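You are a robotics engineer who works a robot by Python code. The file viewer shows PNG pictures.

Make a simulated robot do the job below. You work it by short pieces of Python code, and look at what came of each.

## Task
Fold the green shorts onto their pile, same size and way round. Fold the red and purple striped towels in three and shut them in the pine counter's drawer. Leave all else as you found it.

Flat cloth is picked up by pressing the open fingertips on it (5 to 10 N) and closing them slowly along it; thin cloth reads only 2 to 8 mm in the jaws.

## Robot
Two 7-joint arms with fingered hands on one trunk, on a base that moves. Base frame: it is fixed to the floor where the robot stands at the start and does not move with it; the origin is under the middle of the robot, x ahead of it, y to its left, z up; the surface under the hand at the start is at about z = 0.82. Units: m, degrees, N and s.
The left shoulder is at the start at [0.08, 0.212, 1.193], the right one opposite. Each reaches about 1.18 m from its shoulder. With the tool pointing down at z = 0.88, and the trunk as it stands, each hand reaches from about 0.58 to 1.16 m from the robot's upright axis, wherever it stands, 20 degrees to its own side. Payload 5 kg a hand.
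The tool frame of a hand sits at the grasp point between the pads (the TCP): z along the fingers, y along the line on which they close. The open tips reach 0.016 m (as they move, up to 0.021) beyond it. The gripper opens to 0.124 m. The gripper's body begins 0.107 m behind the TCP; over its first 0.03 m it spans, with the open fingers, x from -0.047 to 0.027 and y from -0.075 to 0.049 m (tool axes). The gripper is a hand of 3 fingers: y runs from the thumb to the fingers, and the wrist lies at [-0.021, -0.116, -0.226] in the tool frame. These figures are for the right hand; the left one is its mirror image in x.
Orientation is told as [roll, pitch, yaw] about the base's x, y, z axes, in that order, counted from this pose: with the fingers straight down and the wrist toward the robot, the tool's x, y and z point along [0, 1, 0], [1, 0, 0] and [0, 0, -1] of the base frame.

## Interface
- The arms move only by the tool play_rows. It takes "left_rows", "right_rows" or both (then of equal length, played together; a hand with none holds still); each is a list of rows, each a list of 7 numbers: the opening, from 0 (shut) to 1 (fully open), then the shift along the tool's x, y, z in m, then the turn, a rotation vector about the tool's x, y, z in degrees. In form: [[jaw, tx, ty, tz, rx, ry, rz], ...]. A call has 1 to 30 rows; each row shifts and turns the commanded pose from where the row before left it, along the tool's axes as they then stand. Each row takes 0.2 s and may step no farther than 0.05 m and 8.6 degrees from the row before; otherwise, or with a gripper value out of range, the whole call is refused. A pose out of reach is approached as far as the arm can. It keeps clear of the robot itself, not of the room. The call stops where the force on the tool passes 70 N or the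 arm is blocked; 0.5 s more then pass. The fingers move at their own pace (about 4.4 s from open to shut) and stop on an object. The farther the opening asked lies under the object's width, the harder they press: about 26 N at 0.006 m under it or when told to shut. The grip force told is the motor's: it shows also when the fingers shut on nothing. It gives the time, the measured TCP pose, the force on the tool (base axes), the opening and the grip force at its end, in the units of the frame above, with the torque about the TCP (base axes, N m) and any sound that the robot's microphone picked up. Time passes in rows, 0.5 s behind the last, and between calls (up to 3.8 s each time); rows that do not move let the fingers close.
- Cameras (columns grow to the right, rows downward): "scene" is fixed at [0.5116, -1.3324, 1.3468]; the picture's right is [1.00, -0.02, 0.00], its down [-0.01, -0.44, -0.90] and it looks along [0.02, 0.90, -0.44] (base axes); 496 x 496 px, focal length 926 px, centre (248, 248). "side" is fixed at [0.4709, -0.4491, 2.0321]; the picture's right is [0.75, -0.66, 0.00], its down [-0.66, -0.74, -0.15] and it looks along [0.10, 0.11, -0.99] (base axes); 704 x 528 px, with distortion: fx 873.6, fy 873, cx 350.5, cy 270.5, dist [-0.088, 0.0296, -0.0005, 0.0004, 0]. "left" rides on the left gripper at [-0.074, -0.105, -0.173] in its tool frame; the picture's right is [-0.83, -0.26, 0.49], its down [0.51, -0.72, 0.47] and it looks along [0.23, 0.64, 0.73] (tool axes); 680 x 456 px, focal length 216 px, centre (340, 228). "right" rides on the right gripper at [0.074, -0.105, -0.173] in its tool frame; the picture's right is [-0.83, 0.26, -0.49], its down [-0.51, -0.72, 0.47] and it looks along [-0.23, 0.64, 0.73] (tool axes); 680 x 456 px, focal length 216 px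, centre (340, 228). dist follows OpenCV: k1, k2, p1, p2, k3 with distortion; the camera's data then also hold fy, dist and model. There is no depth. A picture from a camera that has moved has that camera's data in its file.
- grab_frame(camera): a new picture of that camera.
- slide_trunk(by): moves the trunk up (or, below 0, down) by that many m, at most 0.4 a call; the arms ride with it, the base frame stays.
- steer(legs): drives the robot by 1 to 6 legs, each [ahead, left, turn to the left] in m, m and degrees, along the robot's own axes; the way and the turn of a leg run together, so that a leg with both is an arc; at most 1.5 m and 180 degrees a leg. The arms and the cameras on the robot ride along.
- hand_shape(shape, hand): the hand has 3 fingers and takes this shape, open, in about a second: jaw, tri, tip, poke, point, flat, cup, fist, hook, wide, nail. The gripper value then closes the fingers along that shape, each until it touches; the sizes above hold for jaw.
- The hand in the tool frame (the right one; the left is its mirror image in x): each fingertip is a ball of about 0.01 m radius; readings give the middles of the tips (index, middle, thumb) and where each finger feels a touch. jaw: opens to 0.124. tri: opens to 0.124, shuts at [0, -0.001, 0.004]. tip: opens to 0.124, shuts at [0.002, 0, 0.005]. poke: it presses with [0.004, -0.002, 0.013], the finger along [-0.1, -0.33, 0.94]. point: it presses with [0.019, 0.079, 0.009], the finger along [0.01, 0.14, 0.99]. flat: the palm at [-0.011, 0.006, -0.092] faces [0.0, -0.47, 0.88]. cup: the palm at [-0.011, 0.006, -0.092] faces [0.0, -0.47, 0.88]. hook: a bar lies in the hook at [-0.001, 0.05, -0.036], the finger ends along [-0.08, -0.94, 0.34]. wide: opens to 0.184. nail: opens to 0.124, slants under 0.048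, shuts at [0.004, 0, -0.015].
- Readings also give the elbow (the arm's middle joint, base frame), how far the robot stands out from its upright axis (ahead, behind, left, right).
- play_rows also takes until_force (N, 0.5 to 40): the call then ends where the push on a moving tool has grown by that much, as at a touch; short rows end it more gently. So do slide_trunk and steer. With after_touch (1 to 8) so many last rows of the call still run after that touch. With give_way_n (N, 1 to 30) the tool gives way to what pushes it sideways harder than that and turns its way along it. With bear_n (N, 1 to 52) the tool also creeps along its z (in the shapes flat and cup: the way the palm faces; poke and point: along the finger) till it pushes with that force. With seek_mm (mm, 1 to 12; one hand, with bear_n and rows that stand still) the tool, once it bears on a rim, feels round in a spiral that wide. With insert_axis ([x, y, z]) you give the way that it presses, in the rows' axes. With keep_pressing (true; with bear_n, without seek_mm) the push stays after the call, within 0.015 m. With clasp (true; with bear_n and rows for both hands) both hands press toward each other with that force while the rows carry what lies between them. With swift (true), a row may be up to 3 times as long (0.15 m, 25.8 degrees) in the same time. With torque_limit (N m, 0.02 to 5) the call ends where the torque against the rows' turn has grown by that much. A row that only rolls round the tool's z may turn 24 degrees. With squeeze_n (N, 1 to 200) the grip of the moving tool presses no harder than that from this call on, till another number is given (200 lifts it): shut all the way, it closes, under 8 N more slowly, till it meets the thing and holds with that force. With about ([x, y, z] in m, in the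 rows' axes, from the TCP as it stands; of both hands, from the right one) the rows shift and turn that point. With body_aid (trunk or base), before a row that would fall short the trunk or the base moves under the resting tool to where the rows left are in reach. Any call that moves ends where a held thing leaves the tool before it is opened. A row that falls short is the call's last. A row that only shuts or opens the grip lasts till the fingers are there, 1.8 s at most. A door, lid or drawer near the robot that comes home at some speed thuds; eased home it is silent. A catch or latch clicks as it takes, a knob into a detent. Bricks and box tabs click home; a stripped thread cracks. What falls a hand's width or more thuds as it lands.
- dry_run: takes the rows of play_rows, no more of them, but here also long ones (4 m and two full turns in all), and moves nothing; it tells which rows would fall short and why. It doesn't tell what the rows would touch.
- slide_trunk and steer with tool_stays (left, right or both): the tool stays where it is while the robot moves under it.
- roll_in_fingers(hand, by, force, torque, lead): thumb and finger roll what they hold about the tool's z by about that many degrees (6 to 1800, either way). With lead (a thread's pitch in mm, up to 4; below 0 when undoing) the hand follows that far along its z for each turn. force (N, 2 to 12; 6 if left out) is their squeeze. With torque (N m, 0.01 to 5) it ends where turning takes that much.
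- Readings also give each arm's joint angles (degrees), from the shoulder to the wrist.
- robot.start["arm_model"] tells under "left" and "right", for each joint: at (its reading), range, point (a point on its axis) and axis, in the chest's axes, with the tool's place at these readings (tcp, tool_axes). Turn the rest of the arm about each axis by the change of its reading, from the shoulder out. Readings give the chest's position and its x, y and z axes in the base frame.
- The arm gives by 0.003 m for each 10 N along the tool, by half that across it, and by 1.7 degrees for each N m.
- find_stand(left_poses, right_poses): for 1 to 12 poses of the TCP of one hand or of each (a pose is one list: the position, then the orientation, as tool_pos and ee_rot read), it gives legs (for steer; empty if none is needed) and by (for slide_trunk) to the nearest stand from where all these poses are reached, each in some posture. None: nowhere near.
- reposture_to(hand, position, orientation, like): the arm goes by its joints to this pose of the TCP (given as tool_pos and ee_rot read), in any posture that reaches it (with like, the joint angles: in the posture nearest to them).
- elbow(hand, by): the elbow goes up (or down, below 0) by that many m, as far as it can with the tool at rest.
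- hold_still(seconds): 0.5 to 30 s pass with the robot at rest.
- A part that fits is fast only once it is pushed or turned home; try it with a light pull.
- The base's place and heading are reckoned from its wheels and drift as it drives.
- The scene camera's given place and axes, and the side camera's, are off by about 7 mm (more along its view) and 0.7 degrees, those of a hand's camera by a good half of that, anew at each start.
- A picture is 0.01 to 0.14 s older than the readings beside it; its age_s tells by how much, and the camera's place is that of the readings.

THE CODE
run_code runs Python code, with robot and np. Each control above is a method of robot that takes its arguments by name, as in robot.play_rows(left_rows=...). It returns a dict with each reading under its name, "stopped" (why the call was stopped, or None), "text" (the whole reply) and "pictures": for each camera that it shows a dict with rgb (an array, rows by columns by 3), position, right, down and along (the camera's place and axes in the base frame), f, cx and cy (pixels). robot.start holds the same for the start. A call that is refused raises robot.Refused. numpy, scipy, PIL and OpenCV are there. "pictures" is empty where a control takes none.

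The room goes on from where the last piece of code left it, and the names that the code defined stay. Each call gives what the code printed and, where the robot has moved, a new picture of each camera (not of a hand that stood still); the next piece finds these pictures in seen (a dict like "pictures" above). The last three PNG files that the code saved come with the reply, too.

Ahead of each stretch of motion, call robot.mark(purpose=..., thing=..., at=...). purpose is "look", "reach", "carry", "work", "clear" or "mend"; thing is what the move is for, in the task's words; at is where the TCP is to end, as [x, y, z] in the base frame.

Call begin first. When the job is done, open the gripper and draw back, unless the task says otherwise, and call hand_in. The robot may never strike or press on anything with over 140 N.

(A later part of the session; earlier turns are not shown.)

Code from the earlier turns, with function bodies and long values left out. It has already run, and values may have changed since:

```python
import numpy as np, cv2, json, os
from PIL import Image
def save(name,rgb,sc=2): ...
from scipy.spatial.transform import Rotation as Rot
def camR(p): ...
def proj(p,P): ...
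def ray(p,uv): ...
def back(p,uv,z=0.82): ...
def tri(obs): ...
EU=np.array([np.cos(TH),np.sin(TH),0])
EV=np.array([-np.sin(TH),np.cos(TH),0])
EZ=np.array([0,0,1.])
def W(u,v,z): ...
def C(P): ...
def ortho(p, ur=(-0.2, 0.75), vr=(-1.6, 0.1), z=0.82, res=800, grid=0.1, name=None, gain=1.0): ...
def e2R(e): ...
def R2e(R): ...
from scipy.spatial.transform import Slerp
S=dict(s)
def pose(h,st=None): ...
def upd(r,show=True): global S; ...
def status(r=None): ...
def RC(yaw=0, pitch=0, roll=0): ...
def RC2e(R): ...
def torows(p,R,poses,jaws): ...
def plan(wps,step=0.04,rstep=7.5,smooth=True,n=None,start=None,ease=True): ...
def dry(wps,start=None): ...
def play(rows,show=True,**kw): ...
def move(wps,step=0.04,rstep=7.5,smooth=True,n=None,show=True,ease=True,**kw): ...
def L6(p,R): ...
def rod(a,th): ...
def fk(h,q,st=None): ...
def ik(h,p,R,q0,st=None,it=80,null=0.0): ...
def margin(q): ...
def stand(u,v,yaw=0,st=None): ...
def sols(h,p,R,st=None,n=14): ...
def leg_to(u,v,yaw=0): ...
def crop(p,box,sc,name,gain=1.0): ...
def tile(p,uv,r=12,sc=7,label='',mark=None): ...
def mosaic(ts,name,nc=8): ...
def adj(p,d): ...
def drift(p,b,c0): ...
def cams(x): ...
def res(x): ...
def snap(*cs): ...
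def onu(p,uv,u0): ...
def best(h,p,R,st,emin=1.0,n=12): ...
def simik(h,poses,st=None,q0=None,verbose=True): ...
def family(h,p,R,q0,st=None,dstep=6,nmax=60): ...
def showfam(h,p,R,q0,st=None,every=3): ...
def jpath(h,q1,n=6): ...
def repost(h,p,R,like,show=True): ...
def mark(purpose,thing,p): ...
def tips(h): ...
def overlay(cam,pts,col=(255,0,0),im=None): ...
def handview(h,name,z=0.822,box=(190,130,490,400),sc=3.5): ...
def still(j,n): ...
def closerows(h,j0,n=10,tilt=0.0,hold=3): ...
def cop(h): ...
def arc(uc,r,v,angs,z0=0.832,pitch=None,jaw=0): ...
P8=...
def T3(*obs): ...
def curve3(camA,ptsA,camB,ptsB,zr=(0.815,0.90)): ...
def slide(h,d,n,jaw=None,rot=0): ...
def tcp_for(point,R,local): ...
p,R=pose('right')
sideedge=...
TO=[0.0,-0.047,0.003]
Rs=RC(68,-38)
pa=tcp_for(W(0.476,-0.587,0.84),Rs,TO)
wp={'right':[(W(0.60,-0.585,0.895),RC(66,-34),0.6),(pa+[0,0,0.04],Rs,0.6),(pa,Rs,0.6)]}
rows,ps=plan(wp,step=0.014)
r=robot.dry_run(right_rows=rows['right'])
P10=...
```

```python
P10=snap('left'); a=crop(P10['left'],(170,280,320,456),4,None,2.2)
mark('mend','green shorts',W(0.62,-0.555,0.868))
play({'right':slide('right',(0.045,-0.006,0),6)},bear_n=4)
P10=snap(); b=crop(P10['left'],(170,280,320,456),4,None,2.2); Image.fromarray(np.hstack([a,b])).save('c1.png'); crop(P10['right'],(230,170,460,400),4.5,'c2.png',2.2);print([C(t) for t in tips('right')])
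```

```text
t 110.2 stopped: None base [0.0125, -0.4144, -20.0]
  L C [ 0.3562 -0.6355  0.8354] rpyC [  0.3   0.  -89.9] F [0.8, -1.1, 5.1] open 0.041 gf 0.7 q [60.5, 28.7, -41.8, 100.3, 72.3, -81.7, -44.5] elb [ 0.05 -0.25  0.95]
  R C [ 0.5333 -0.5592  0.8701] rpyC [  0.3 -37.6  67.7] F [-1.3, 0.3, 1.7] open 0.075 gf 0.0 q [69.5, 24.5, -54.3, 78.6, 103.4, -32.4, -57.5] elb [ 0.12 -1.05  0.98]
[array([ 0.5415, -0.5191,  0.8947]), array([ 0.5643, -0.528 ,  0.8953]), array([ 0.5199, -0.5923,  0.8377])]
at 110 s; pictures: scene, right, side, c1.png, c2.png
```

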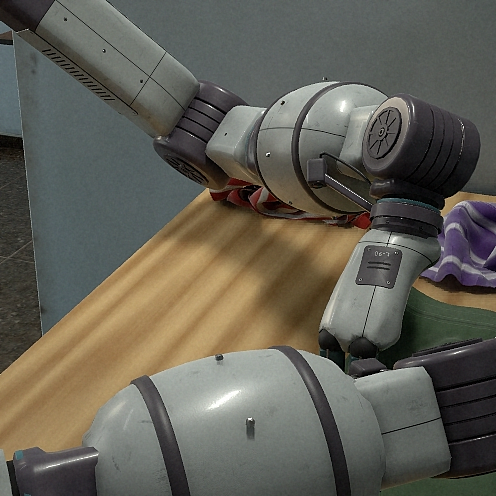

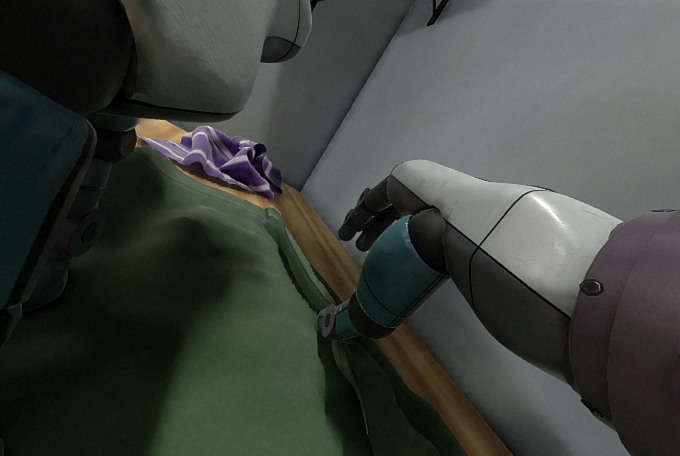

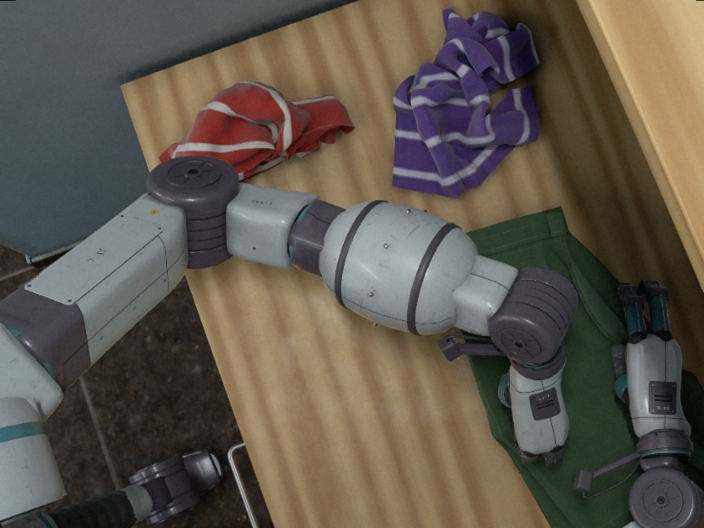

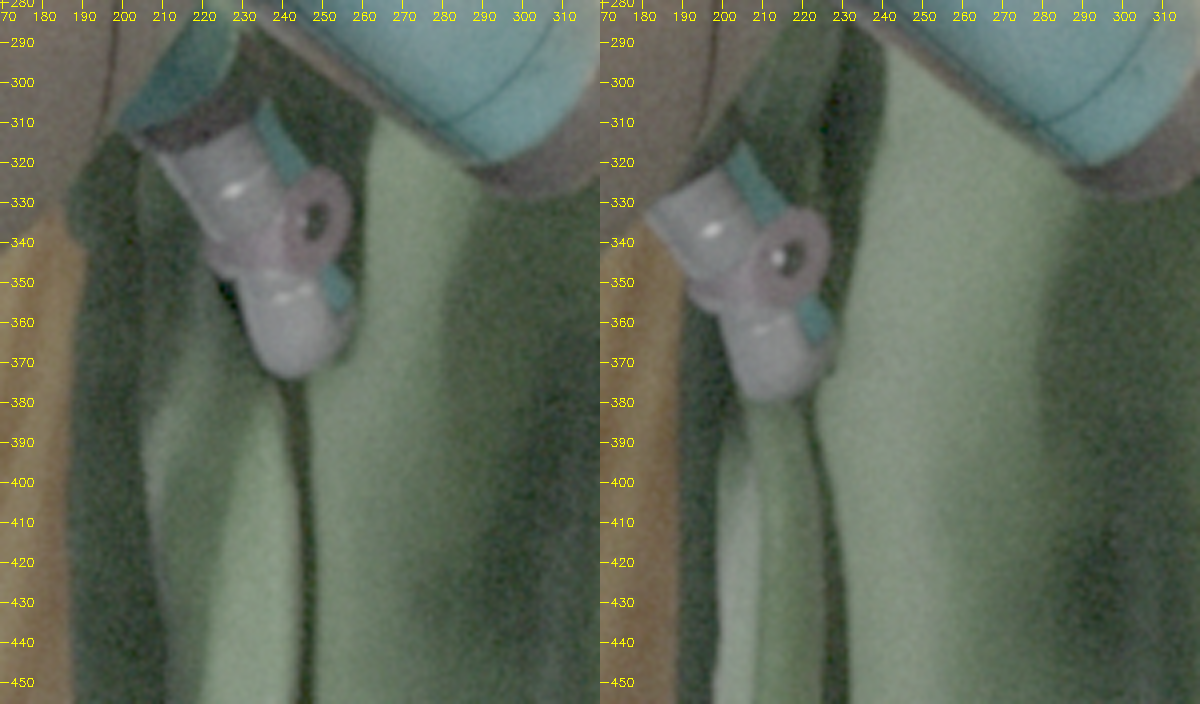

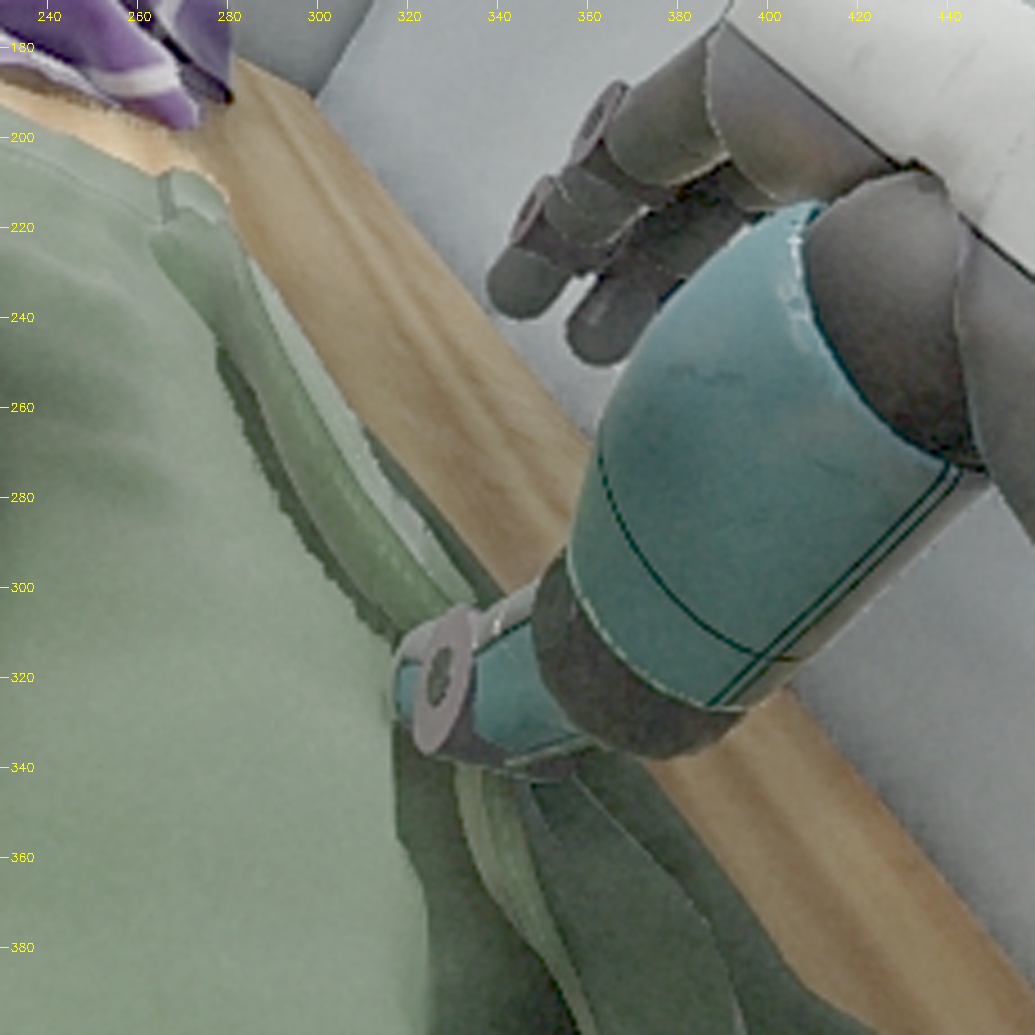

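```python
play({'right':slide('right',(0.04,0.006,-0.001),5)},show=False)
P10=snap(); a=crop(P10['right'],(230,170,460,420),3,None,2.2)
play({'right':slide('right',(0.045,0.012,-0.001),5)})
P10=snap(); b=crop(P10['right'],(170,170,400,420),3,None,2.2); Image.fromarray(np.hstack([a,b])).save('c1.png');print([C(t) for t in tips('right')]); ortho(P10['side'],ur=(0.2,0.7),vr=(-0.95,-0.25),res=1600,z=0.826,grid=0.05,name='c2.png',gain=1.8);
```

```text
t 113.9 stopped: None base [0.0125, -0.4144, -20.0]
  L C [ 0.3561 -0.6356  0.8354] rpyC [  0.2   0.  -89.9] F [0.8, -1.0, 4.9] open 0.0411 gf 0.5 q [60.6, 28.7, -41.8, 100.4, 72.3, -81.7, -44.4] elb [ 0.05 -0.25  0.95]
  R C [ 0.6192 -0.542   0.8678] rpyC [ -0.2 -37.7  68. ] F [-0.5, -0.8, 1.5] open 0.0757 gf 0.0 q [74.9, 14.1, -49.6, 58.0, 109.0, -39.9, -70.4] elb [ 0.16 -0.97  1.  ]
[array([ 0.6273, -0.5019,  0.8924]), array([ 0.6501, -0.5108,  0.8932]), array([ 0.6059, -0.5753,  0.8345])]
at 114 s; pictures: scene, right, side, c1.png, c2.png
```

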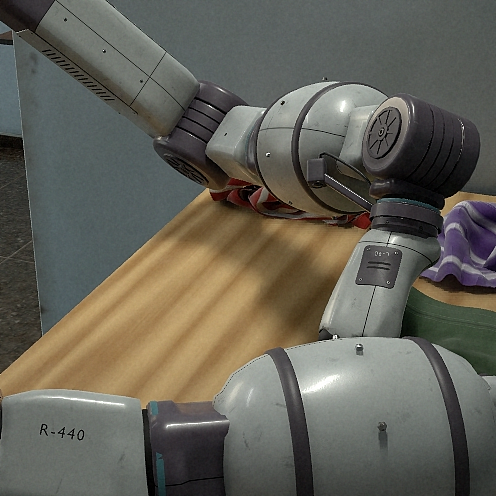

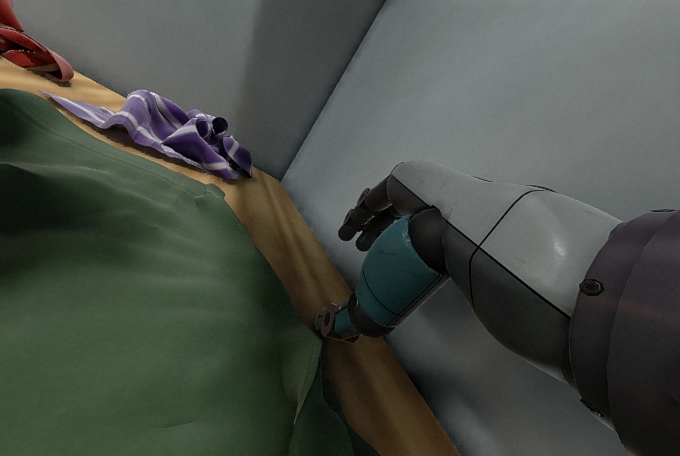

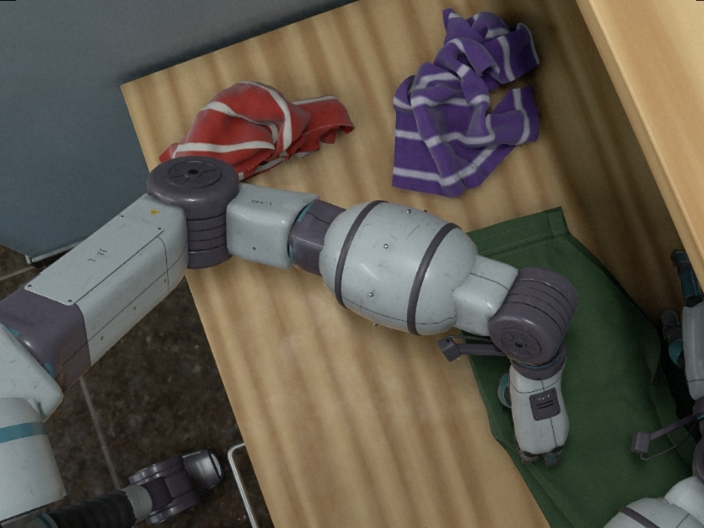

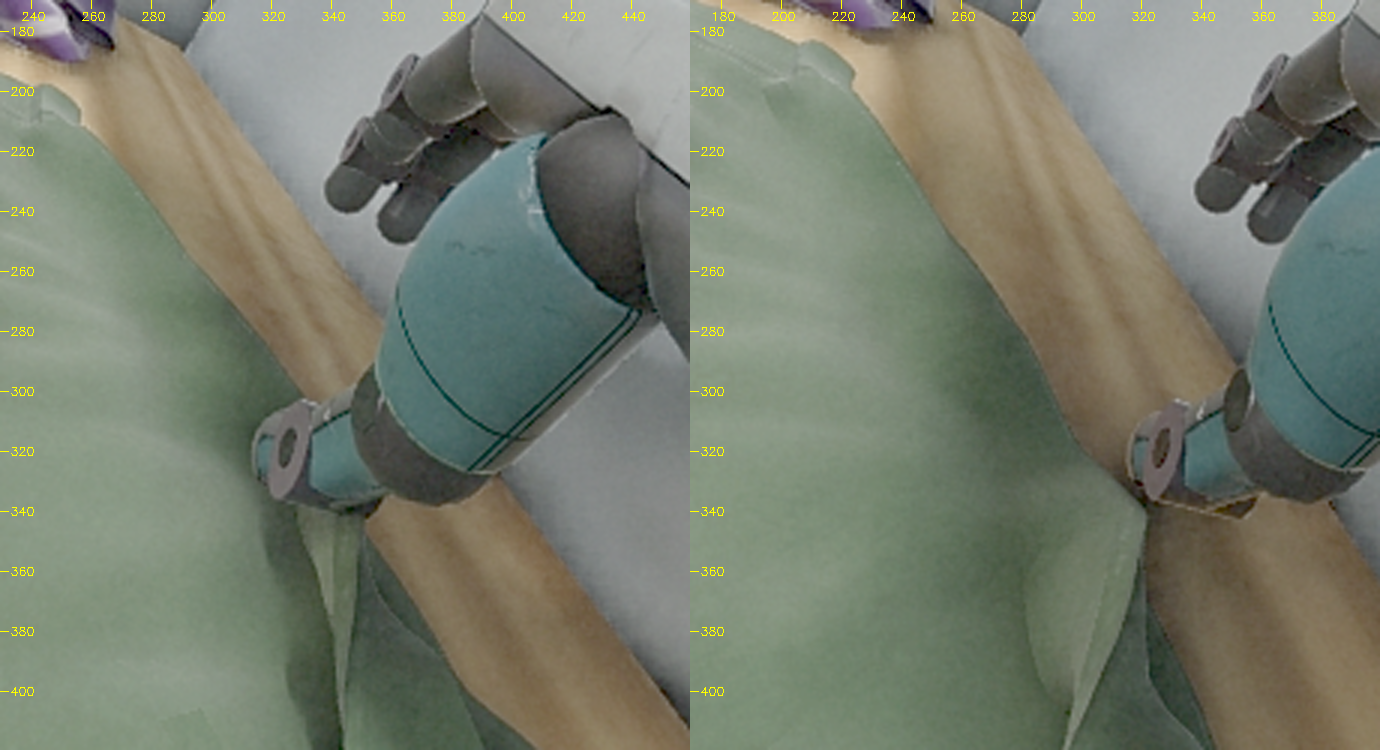

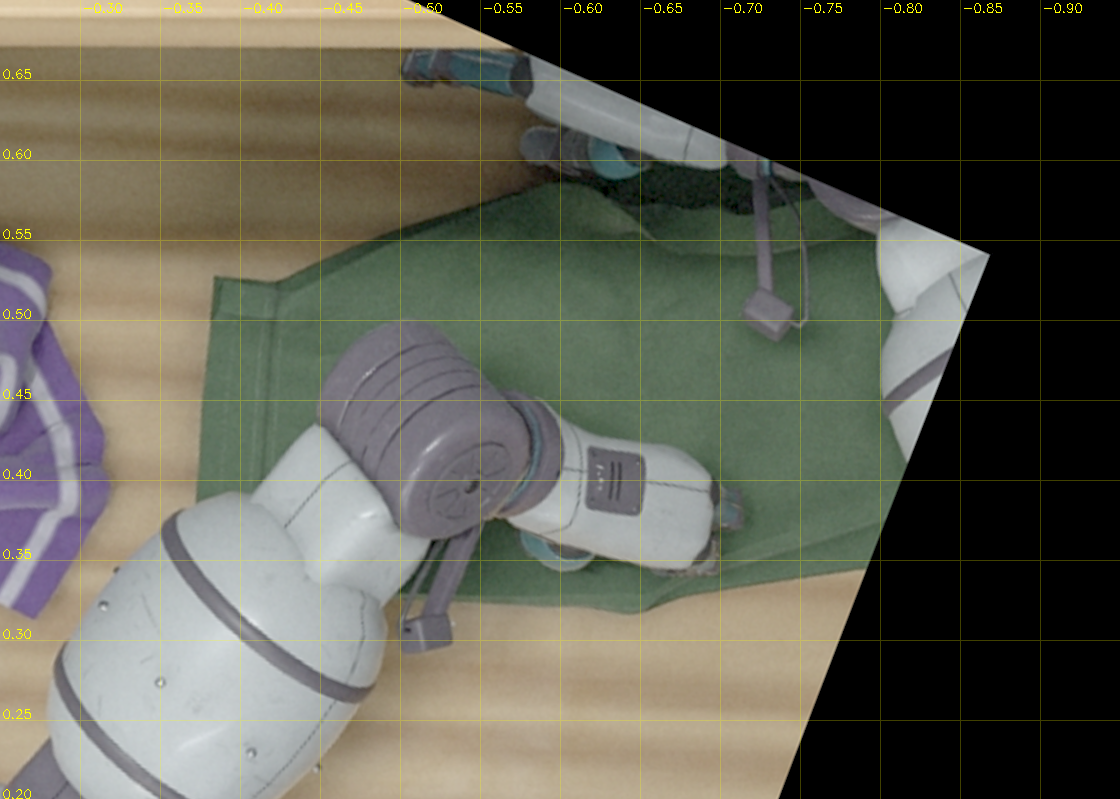

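```python
def lean(R,deg,axis=None): return Rot.from_rotvec((EV if axis is None else axis)*deg,degrees=True).as_matrix()@R
Rs=lean(RC(68,-36),-20)
def th(u,v,z): return tcp_for(W(u,v,z),Rs,TO)
wp={'right':[(pose('right')[0]+[0,0,0.035]-0.01*EU,None,0.6),(th(0.525,-0.652,0.875),Rs,0.6),(th(0.52,-0.657,0.8365),Rs,0.6),(th(0.56,-0.665,0.8355),Rs,0.6),(th(0.632,-0.675,0.834),Rs,0.6)]}
rows,ps=plan(wp,step=0.012,smooth=False); print(len(rows['right']))
def campos(h,p,R): return p+R@np.array([0.074 if h=='right' else -0.074,-0.105,-0.173])
print('cam',[C(campos('right',p,R)).round(3) for p,R in ps['right'][::4]])
p,R=ps['right'][-1]; print('middle finger',C(p+R@[-0.016,0.047,0.005]),'wrist',C(p+R@[-0.021,-0.116,-0.226]))
r=robot.dry_run(right_rows=rows['right'][:30]); print(r['text'].split('\n')[0])
if 'fall short' not in r['text']:
    mark('mend','green shorts',p); play(rows)
    P10=snap(); crop(P10['right'],(130,150,480,456),3.4,'c1.png',2.2); ortho(P10['side'],ur=(0.2,0.7),vr=(-0.95,-0.25),res=1600,z=0.826,grid=0.05,name='c2.png',gain=1.8)
```

```text
27
cam [array([ 0.478, -0.689,  0.946]), array([ 0.454, -0.7  ,  0.97 ]), array([ 0.413, -0.73 ,  0.953]), array([ 0.374, -0.761,  0.935]), array([ 0.369, -0.769,  0.895]), array([ 0.414, -0.778,  0.894]), array([ 0.46 , -0.784,  0.893])]
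middle finger [ 0.6548 -0.6094  0.8994] wrist [ 0.5338 -0.8594  0.9522]
every row is in reach
t 119.8 stopped: None base [0.0125, -0.4144, -20.0]
  L C [ 0.3563 -0.6349  0.8353] rpyC [  0.4   0.  -89.8] F [3.5, -1.4, 5.6] open 0.0397 gf 0.0 q [60.5, 28.7, -41.8, 100.2, 72.3, -81.6, -44.6] elb [ 0.05 -0.25  0.95]
  R C [ 0.6328 -0.6408  0.8699] rpyC [-24.4 -40.9  83.1] F [-3.3, 2.3, 7.5] open 0.0766 gf 0.0 q [68.1, 19.8, -40.4, 63.3, 113.5, -40.9, -94.8] elb [ 0.12 -1.02  0.97]
at 120 s; pictures: scene, right, side, c1.png, c2.png
```

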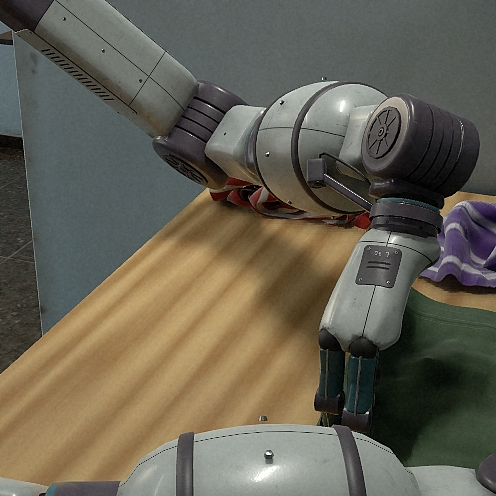

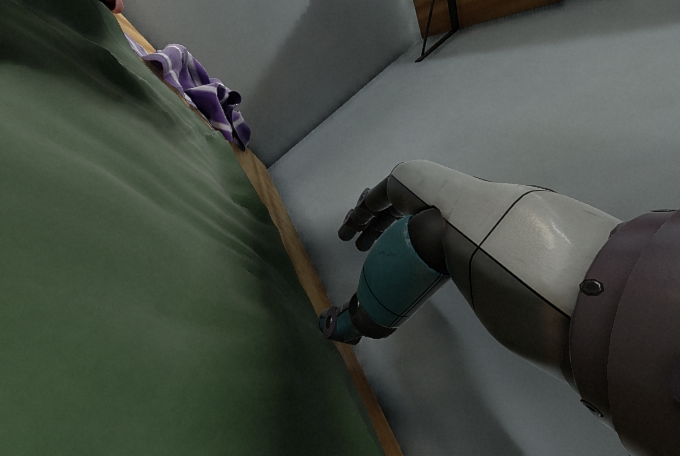

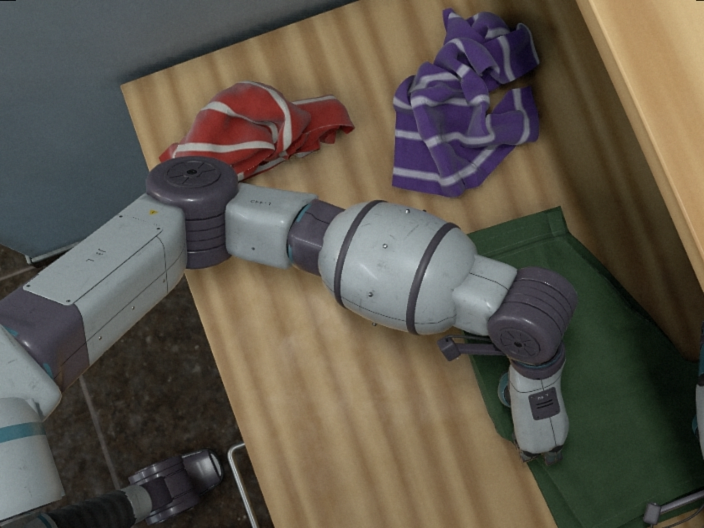

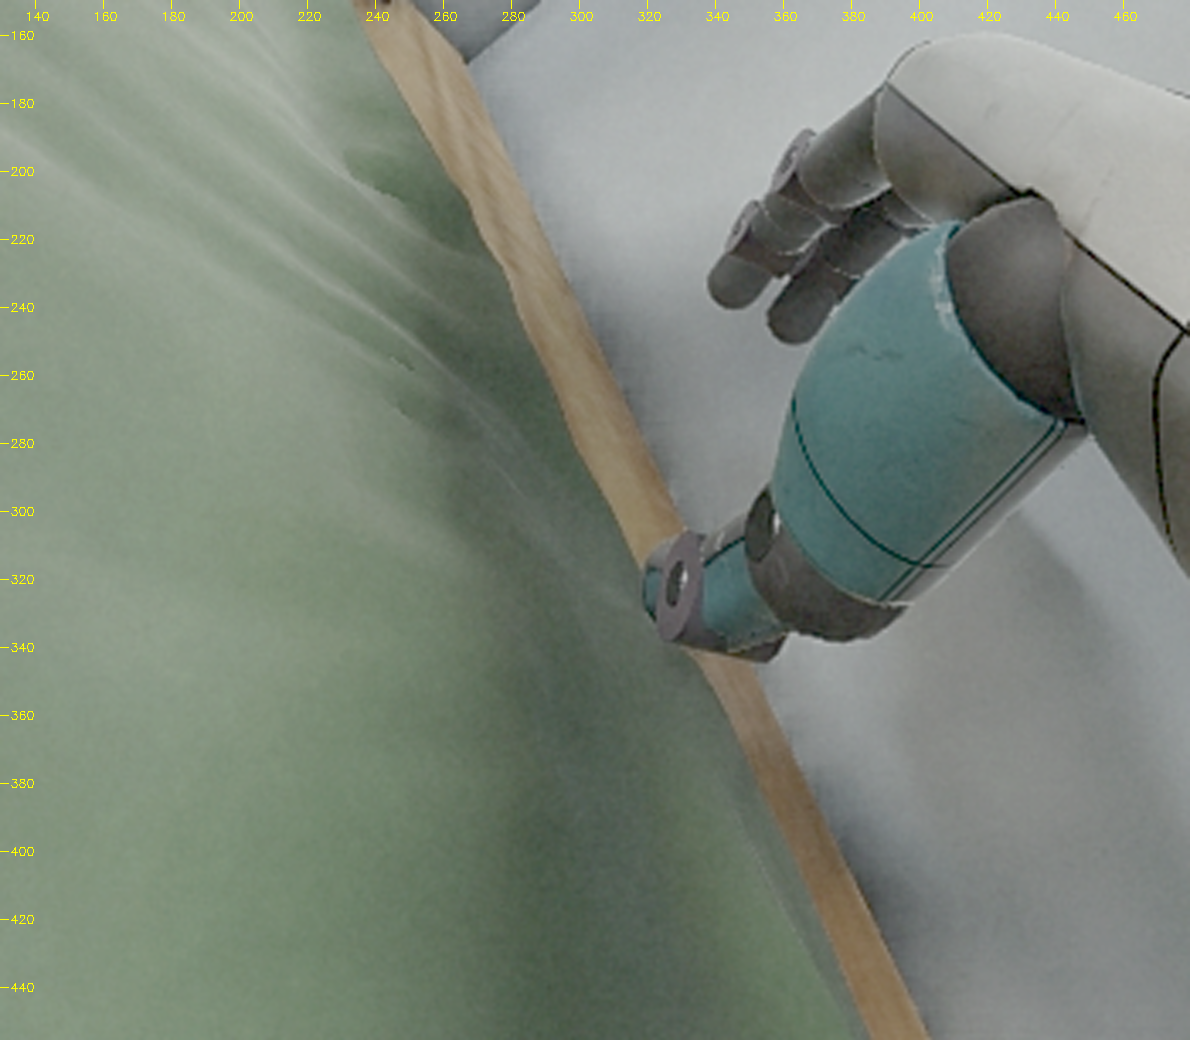

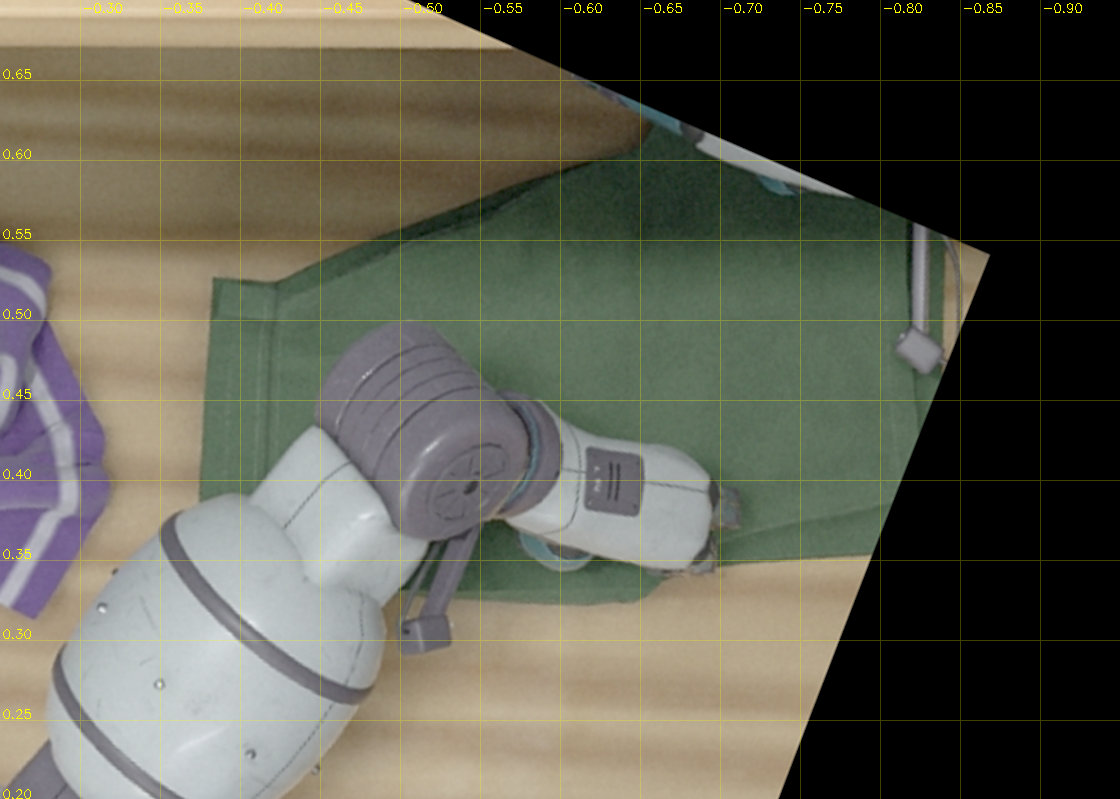

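```python
mark('look','green shorts',W(0.57,-0.71,0.925))
move({'right':[(pose('right')[0]+[0,0,0.025]-0.005*EU,None,0.5),(W(0.57,-0.71,0.925),RC(48,-20),0.42)]},step=0.025)
P11=snap(); crop(P11['right'],(100,100,480,456),3,'c1.png',2.0); ortho(P11['right'],ur=(0.3,0.7),vr=(-0.95,-0.35),res=1600,z=0.826,grid=0.05,name='c2.png',gain=2)
```

```text
t 121.6 stopped: None base [0.0125, -0.4144, -20.0]
  L C [ 0.3563 -0.6351  0.8355] rpyC [  0.2   0.  -89.9] F [1.1, 0.1, 4.4] open 0.0397 gf 0.4 q [60.7, 28.7, -41.7, 100.4, 72.4, -81.8, -44.3] elb [ 0.05 -0.25  0.95]
  R C [ 0.5717 -0.7112  0.9207] rpyC [ -0.3 -20.3  48.3] F [-0.3, -0.5, 0.2] open 0.0518 gf 0.0 q [81.9, 38.6, -64.2, 88.8, 70.2, -36.5, -6.0] elb [ 0.13 -1.15  1.08]
at 122 s; pictures: scene, right, side, c1.png, c2.png
```

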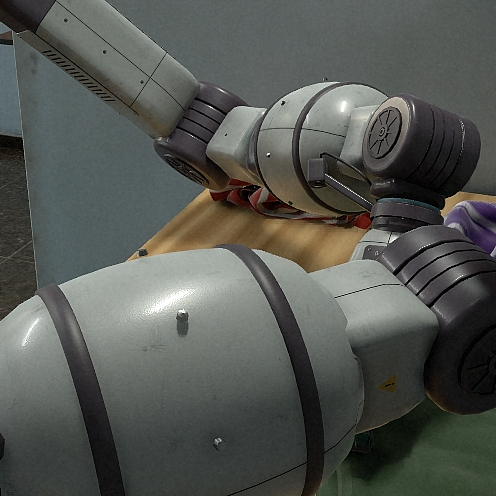

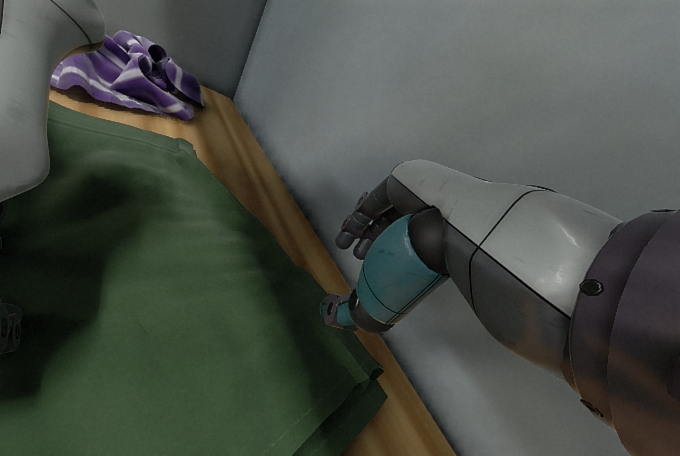

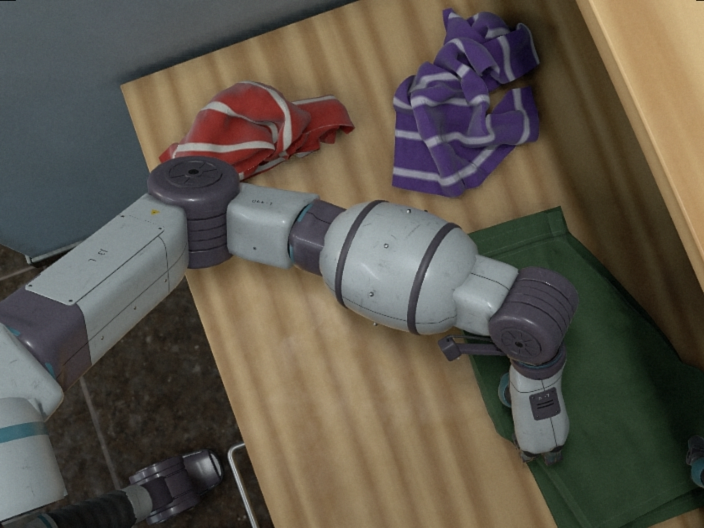

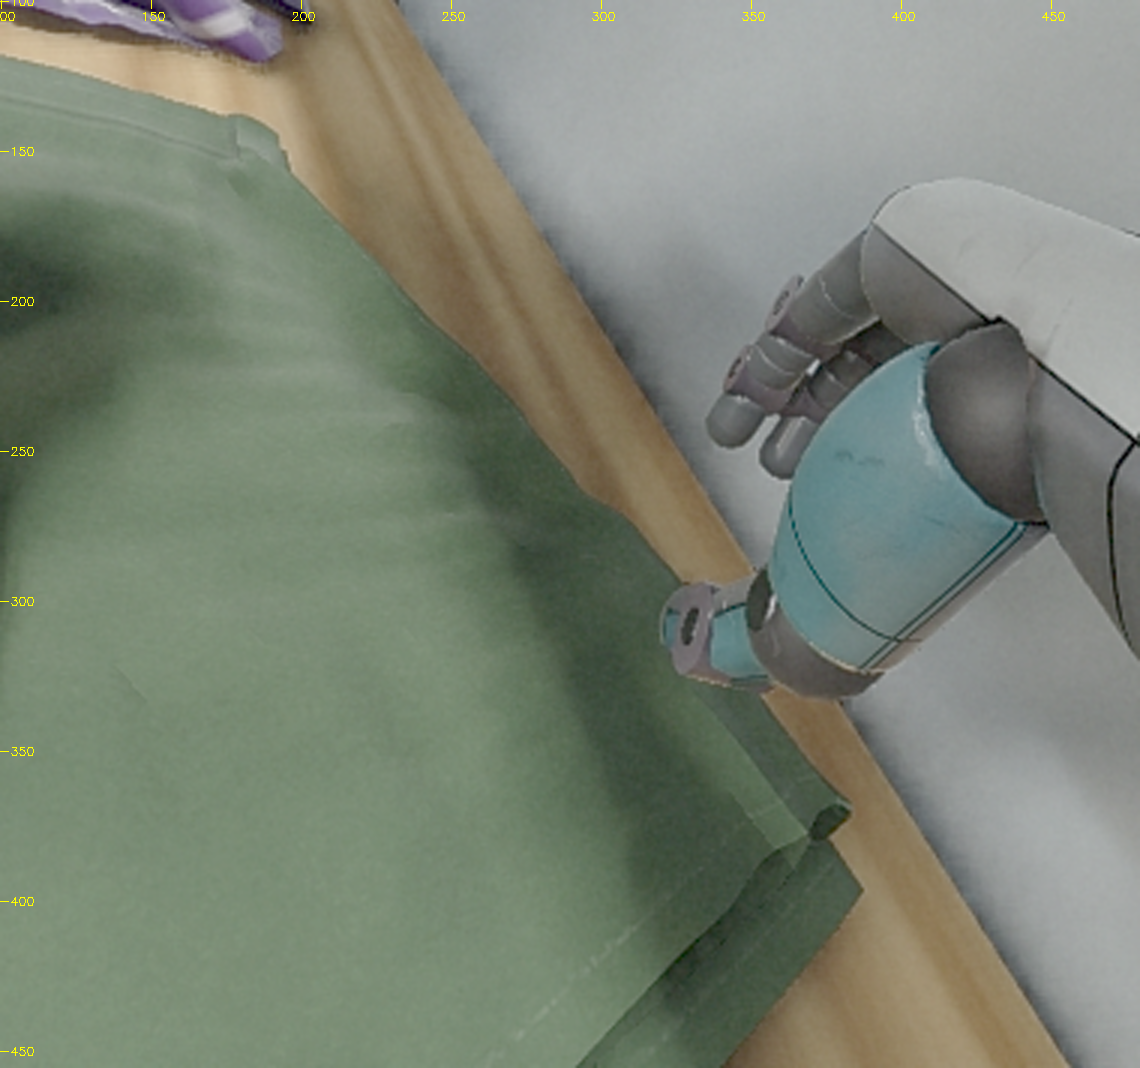

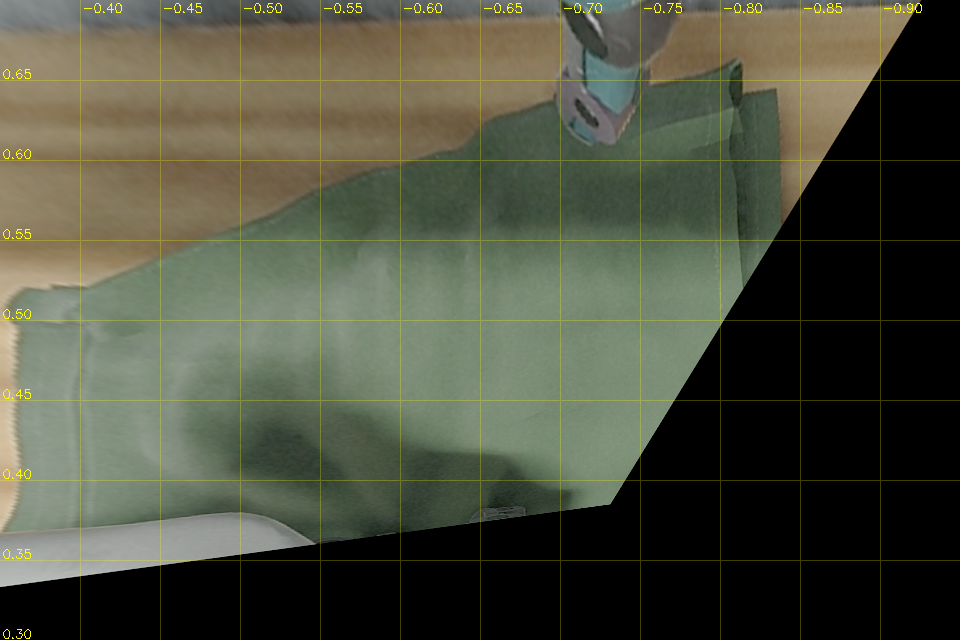

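```python
c=P10['right']
print('bracket foot',onu(c,(417,62),0.68),'shelf/wall',onu(c,(500,16),0.68),onu(c,(555,1),0.68))
print('other bracket',onu(P8['right'],(520,32),0.68))
def pairposes(mid,ang,half,z,lnL,lnR,yawL0=-90,yawR0=85):
    # ang: turn of the cloth (0 .. -90); left holds the near end
    d=np.array([np.cos(np.radians(ang)),np.sin(np.radians(ang))]); m=np.array(mid)
    ax=-(d[0]*EU+d[1]*EV)
    return (W(*(m-half*d),z),lean(RC(yawL0+ang),lnL,ax)),(W(*(m+half*d),z),lean(RC(yawR0+ang*85/90),lnR,ax))
def simpair(seq,st,q0,n=6):
    q=dict(q0)
    for h,i in(('left',0),('right',1)):
        for a,b in zip(seq[:-1],seq[1:]):
            sl=Slerp([0,1],Rot.from_matrix([a[i][1],b[i][1]]))
            for t in np.linspace(0,1,n+1)[1:]:
                q[h],e=ik(h,a[i][0]+(b[i][0]-a[i][0])*t,sl(t).as_matrix(),q[h],st)
            pts=fk(h,q[h],st)[2]; print('  ',h[0],q[h].round(0),round(e,3),'el',C(pts[3]).round(2),'wr',C(pts[5]).round(2))
    return q
cur=(pose('left'),pose('right')); hf=0.1065
seq=[cur,pairposes((0.4625,-0.629),0,hf,0.837,0,0),pairposes((0.43,-0.64),0,hf,1.125,0,0),pairposes((0.42,-0.72),-40,hf,1.125,-15,-5)]
q=simpair(seq,S,{h:S[h+'_joint angles'] for h in('left','right')})
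st=stand(-0.42,-0.80)
seq=[pairposes((0.286,-0.846),-40,hf,1.125,-15,-5),pairposes((0.39,-1.01),-90,hf,1.12,-35,-15),pairposes((0.24,-1.01),-90,hf,0.985,-42,-35),pairposes((0.09,-1.01),-90,hf,0.88,-50,-50)]
q=simpair(seq,st,q)
```

```text
bracket foot [ 0.68   -0.1854  1.3469] shelf/wall [ 0.68   -0.309   1.4863] [ 0.68   -0.421   1.4798]
other bracket [ 0.68   -0.9167  1.3742]
   l [ 61.  29. -41. 100.  73. -82. -45.] 0.0 el [ 0.05 -0.24  0.95] wr [ 0.38 -0.51  1.06]
   l [  80.   27.  -35.  111.   86. -100.  -22.] 0.0 el [ 0.15 -0.26  1.06] wr [ 0.34 -0.52  1.35]
   l [  91.   20.  -47.  100.   93. -115.  -54.] 0.0 el [ 0.2  -0.31  1.12] wr [ 0.39 -0.62  1.37]
   r [ 91.  18. -72.  58.  95. -63. -55.] 0.0 el [ 0.21 -0.99  1.1 ] wr [ 0.58 -0.75  1.06]
   r [107.  24. -67.  73. 100. -77. -38.] 0.0 el [ 0.23 -1.04  1.23] wr [ 0.55 -0.76  1.35]
   r [104.  48. -68.  99.  83. -63.   4.] 0.0 el [ 0.13 -1.21  1.23] wr [ 0.43 -0.9   1.34]
   l [ 107.    5.  -65.   70.   76. -111. -119.] 0.0 el [ 0.12 -0.58  1.23] wr [ 0.36 -0.92  1.37]
   l [  93.   14.  -71.  102.   67. -106.  -99.] 0.0 el [ 0.09 -0.51  1.12] wr [ 0.18 -0.92  1.23]
   l [  83.   16.  -84.  122.   49. -105.  -82.] 0.0 el [ 0.05 -0.49  1.03] wr [-0.01 -0.92  1.11]
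   r [100.  62. -68. 109.  49. -64.  50.] 0.0 el [-0.11 -1.42  1.23] wr [ 0.22 -1.14  1.31]
   r [ 73.  79. -73. 133.  -7. -54.  91.] 0.0 el [-0.26 -1.47  1.2 ] wr [ 0.02 -1.14  1.1 ]
   r [ 50.  81. -85. 136. -61. -70. 120.] 0.0 el [-0.31 -1.48  1.18] wr [-0.16 -1.14  0.94]
at 122 s; pictures: none, as the robot has not moved
```

```python
mark('reach','green shorts',W(0.569,-0.622,0.838))
wp={'left':[(W(0.357,-0.632,0.855),RC(-90),0.52),(W(0.358,-0.629,0.856),RC(-90),0.52),(W(0.358,-0.629,0.842),RC(-90),0.52)],'right':[(W(0.569,-0.645,0.895),RC(75,-5),0.52),(W(0.569,-0.622,0.865),RC(86,0.3),0.52),(W(0.569,-0.622,0.845),RC(86,0.3),0.52)]}
rows,ps=plan(wp,step=0.02,rstep=6)
r=robot.dry_run(left_rows=rows['left'],right_rows=rows['right']); print(r['text'].split('\n')[0])
if 'fall short' not in r['text']:
    play(rows,show=False)
    play({'left':still(0.52,6),'right':still(0.52,6)},bear_n=9); print(cop('left'),cop('right'))
    P12=snap(); crop(P12['right'],(200,150,480,420),3,'c1.png',2.0); crop(P12['left'],(200,150,480,420),3,'c2.png',2.0)
```

```text
every row is in reach
t 125.5 stopped: None base [0.0125, -0.4145, -20.0]
  L C [ 0.3573 -0.6296  0.8353] rpyC [  0.4  -0.1 -89.8] F [0.7, -0.2, 8.9] open 0.0646 gf 0.0 q [60.4, 29.2, -41.4, 100.2, 72.8, -81.6, -45.1] elb [ 0.05 -0.24  0.95]
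  R C [ 0.569  -0.621   0.8398] rpyC [ 0.2  0.1 85.9] F [0.1, -1.1, 9.9] open 0.0653 gf 0.0 q [90.5, 16.5, -70.7, 56.2, 94.9, -64.4, -56.1] elb [ 0.21 -0.98  1.1 ]
[0.0035 0.0059] [ 0.0032 -0.0004]
at 126 s; pictures: scene, right, left, side, c1.png, c2.png
```

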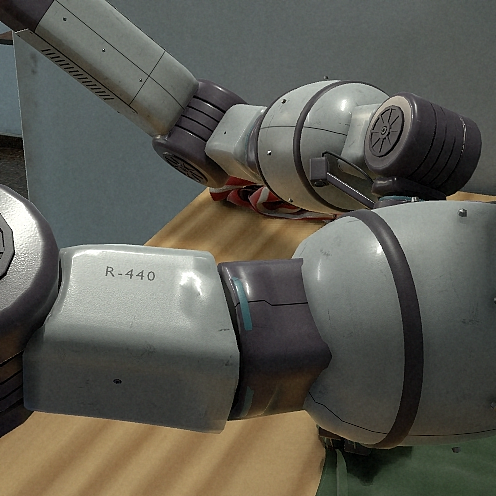

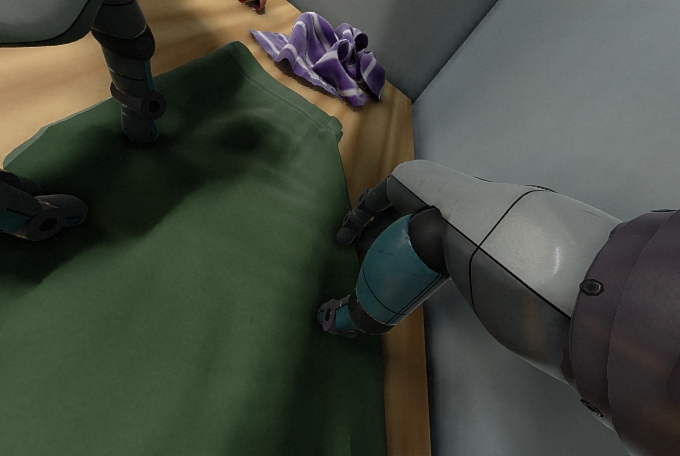

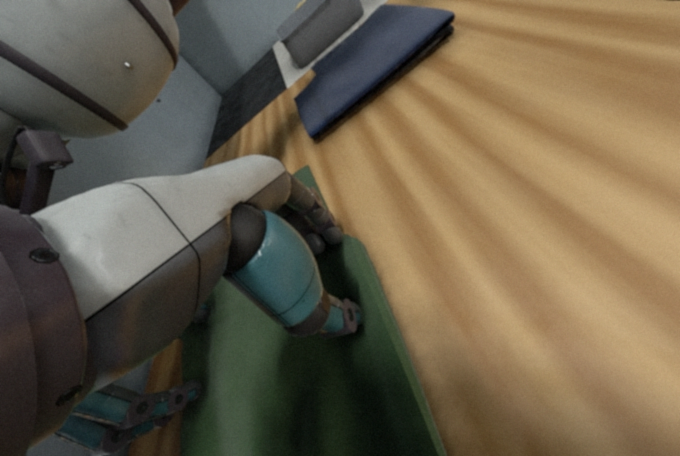

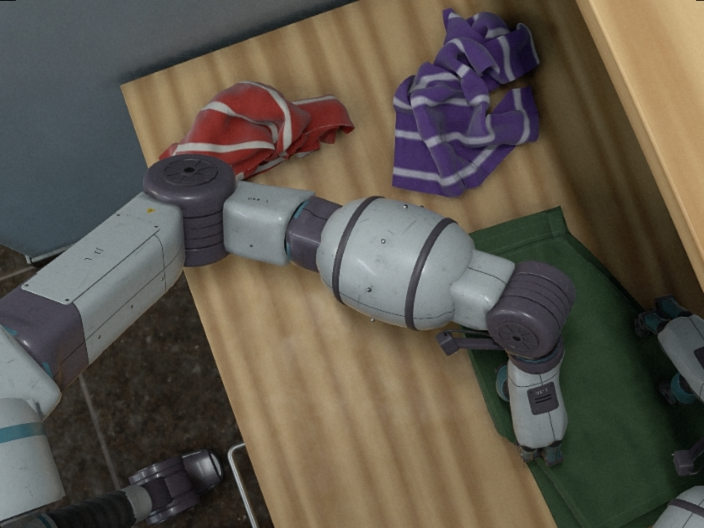

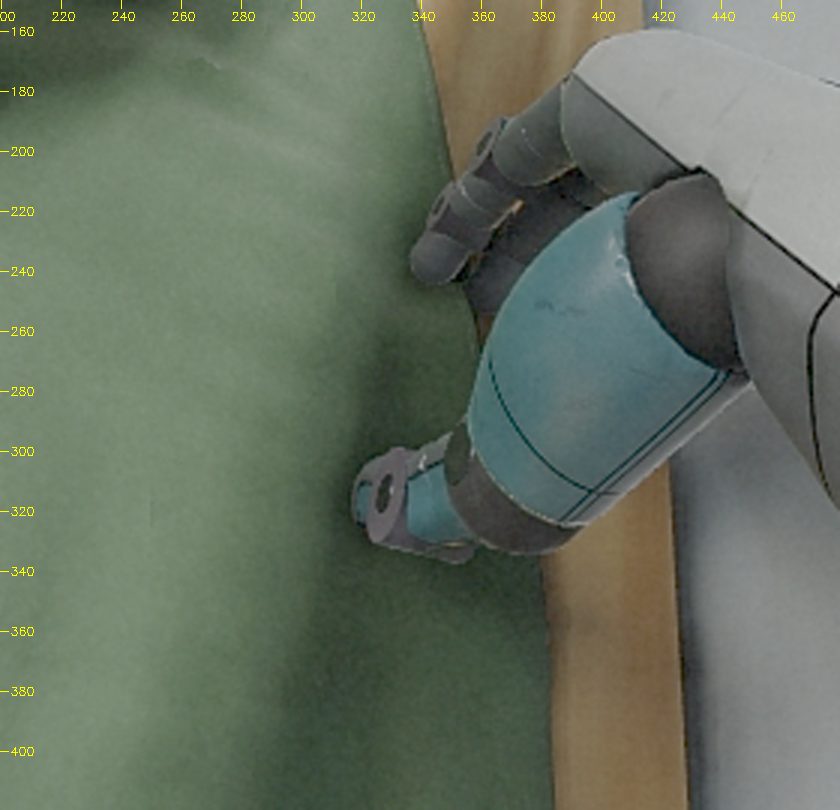

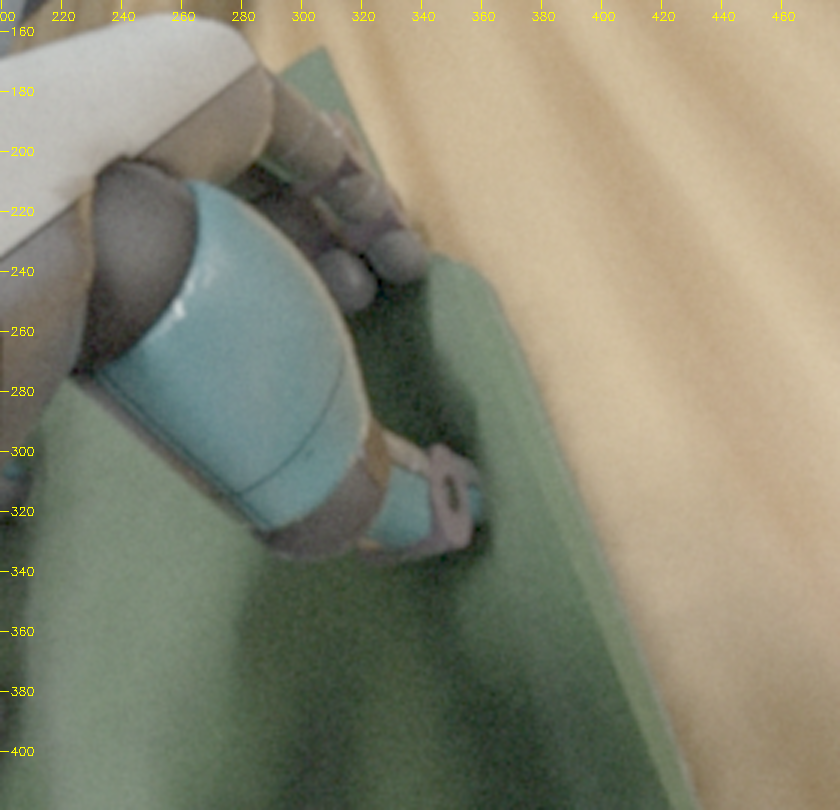

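```python
mark('work','green shorts',W(0.565,-0.622,0.89))
play({'left':closerows('left',0.52,n=12,hold=2),'right':closerows('right',0.52,n=12,hold=2)},bear_n=9); print(S['left_fingertips'],S['right_fingertips'])
P12=snap(); a=crop(P12['right'],(200,150,480,420),2.4,None,2.0); b=crop(P12['left'],(200,150,480,420),2.4,None,2.0); Image.fromarray(np.hstack([a,b])).save('c1.png')
if min(S['left_opening'],S['right_opening'])>0.006:
    move({'left':[(W(0.352,-0.629,0.895),RC(-90),0)],'right':[(W(0.564,-0.622,0.899),RC(86),0)]},step=0.015)
    P12=snap(); a=crop(P12['right'],(0,0,480,456),2.4,'c2.png',2.0); b=crop(P12['left'],(150,50,600,456),2.4,'c3.png',2.0)
```

```text
t 131.4 stopped: None base [0.0124, -0.4144, -20.0]
  L C [ 0.3567 -0.63    0.8342] rpyC [  0.   -0.3 -90. ] F [0.7, -1.5, 9.1] open 0.0133 gf 26.6 q [60.5, 29.1, -41.4, 99.9, 73.1, -81.8, -45.2] elb [ 0.05 -0.24  0.95]
  R C [ 0.5674 -0.6203  0.8393] rpyC [ 0.4 -0.2 86.1] F [-2.1, 1.0, 8.7] open 0.0094 gf 26.5 q [90.3, 16.5, -70.4, 56.3, 95.0, -64.5, -56.3] elb [ 0.21 -0.98  1.1 ]
[[-0.0078, 0.0148, 0.0041], [0.0156, 0.0145, 0.0042], [-0.0012, -0.0083, 0.0013]] [[0.0083, 0.0133, 0.0042], [-0.0159, 0.013, 0.0041], [0.0016, -0.009, 0.0012]]
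t 133.1 stopped: None base [0.0125, -0.4144, -20.0]
  L C [ 0.3535 -0.6285  0.8907] rpyC [ -0.3   0.1 -89.9] F [1.3, 0.0, -0.7] open 0.0094 gf 26.2 q [63.6, 29.6, -40.1, 103.6, 75.2, -85.8, -40.5] elb [ 0.06 -0.24  0.96]
  R C [ 0.565  -0.6223  0.8932] rpyC [ 0.1  0.6 86.1] F [-1.4, 0.0, -0.8] open 0.0086 gf 26.2 q [92.9, 18.4, -69.4, 61.5, 93.7, -67.4, -51.3] elb [ 0.22 -1.    1.12]
at 133 s; pictures: scene, right, left, side, c1.png, c2.png, c3.png
```

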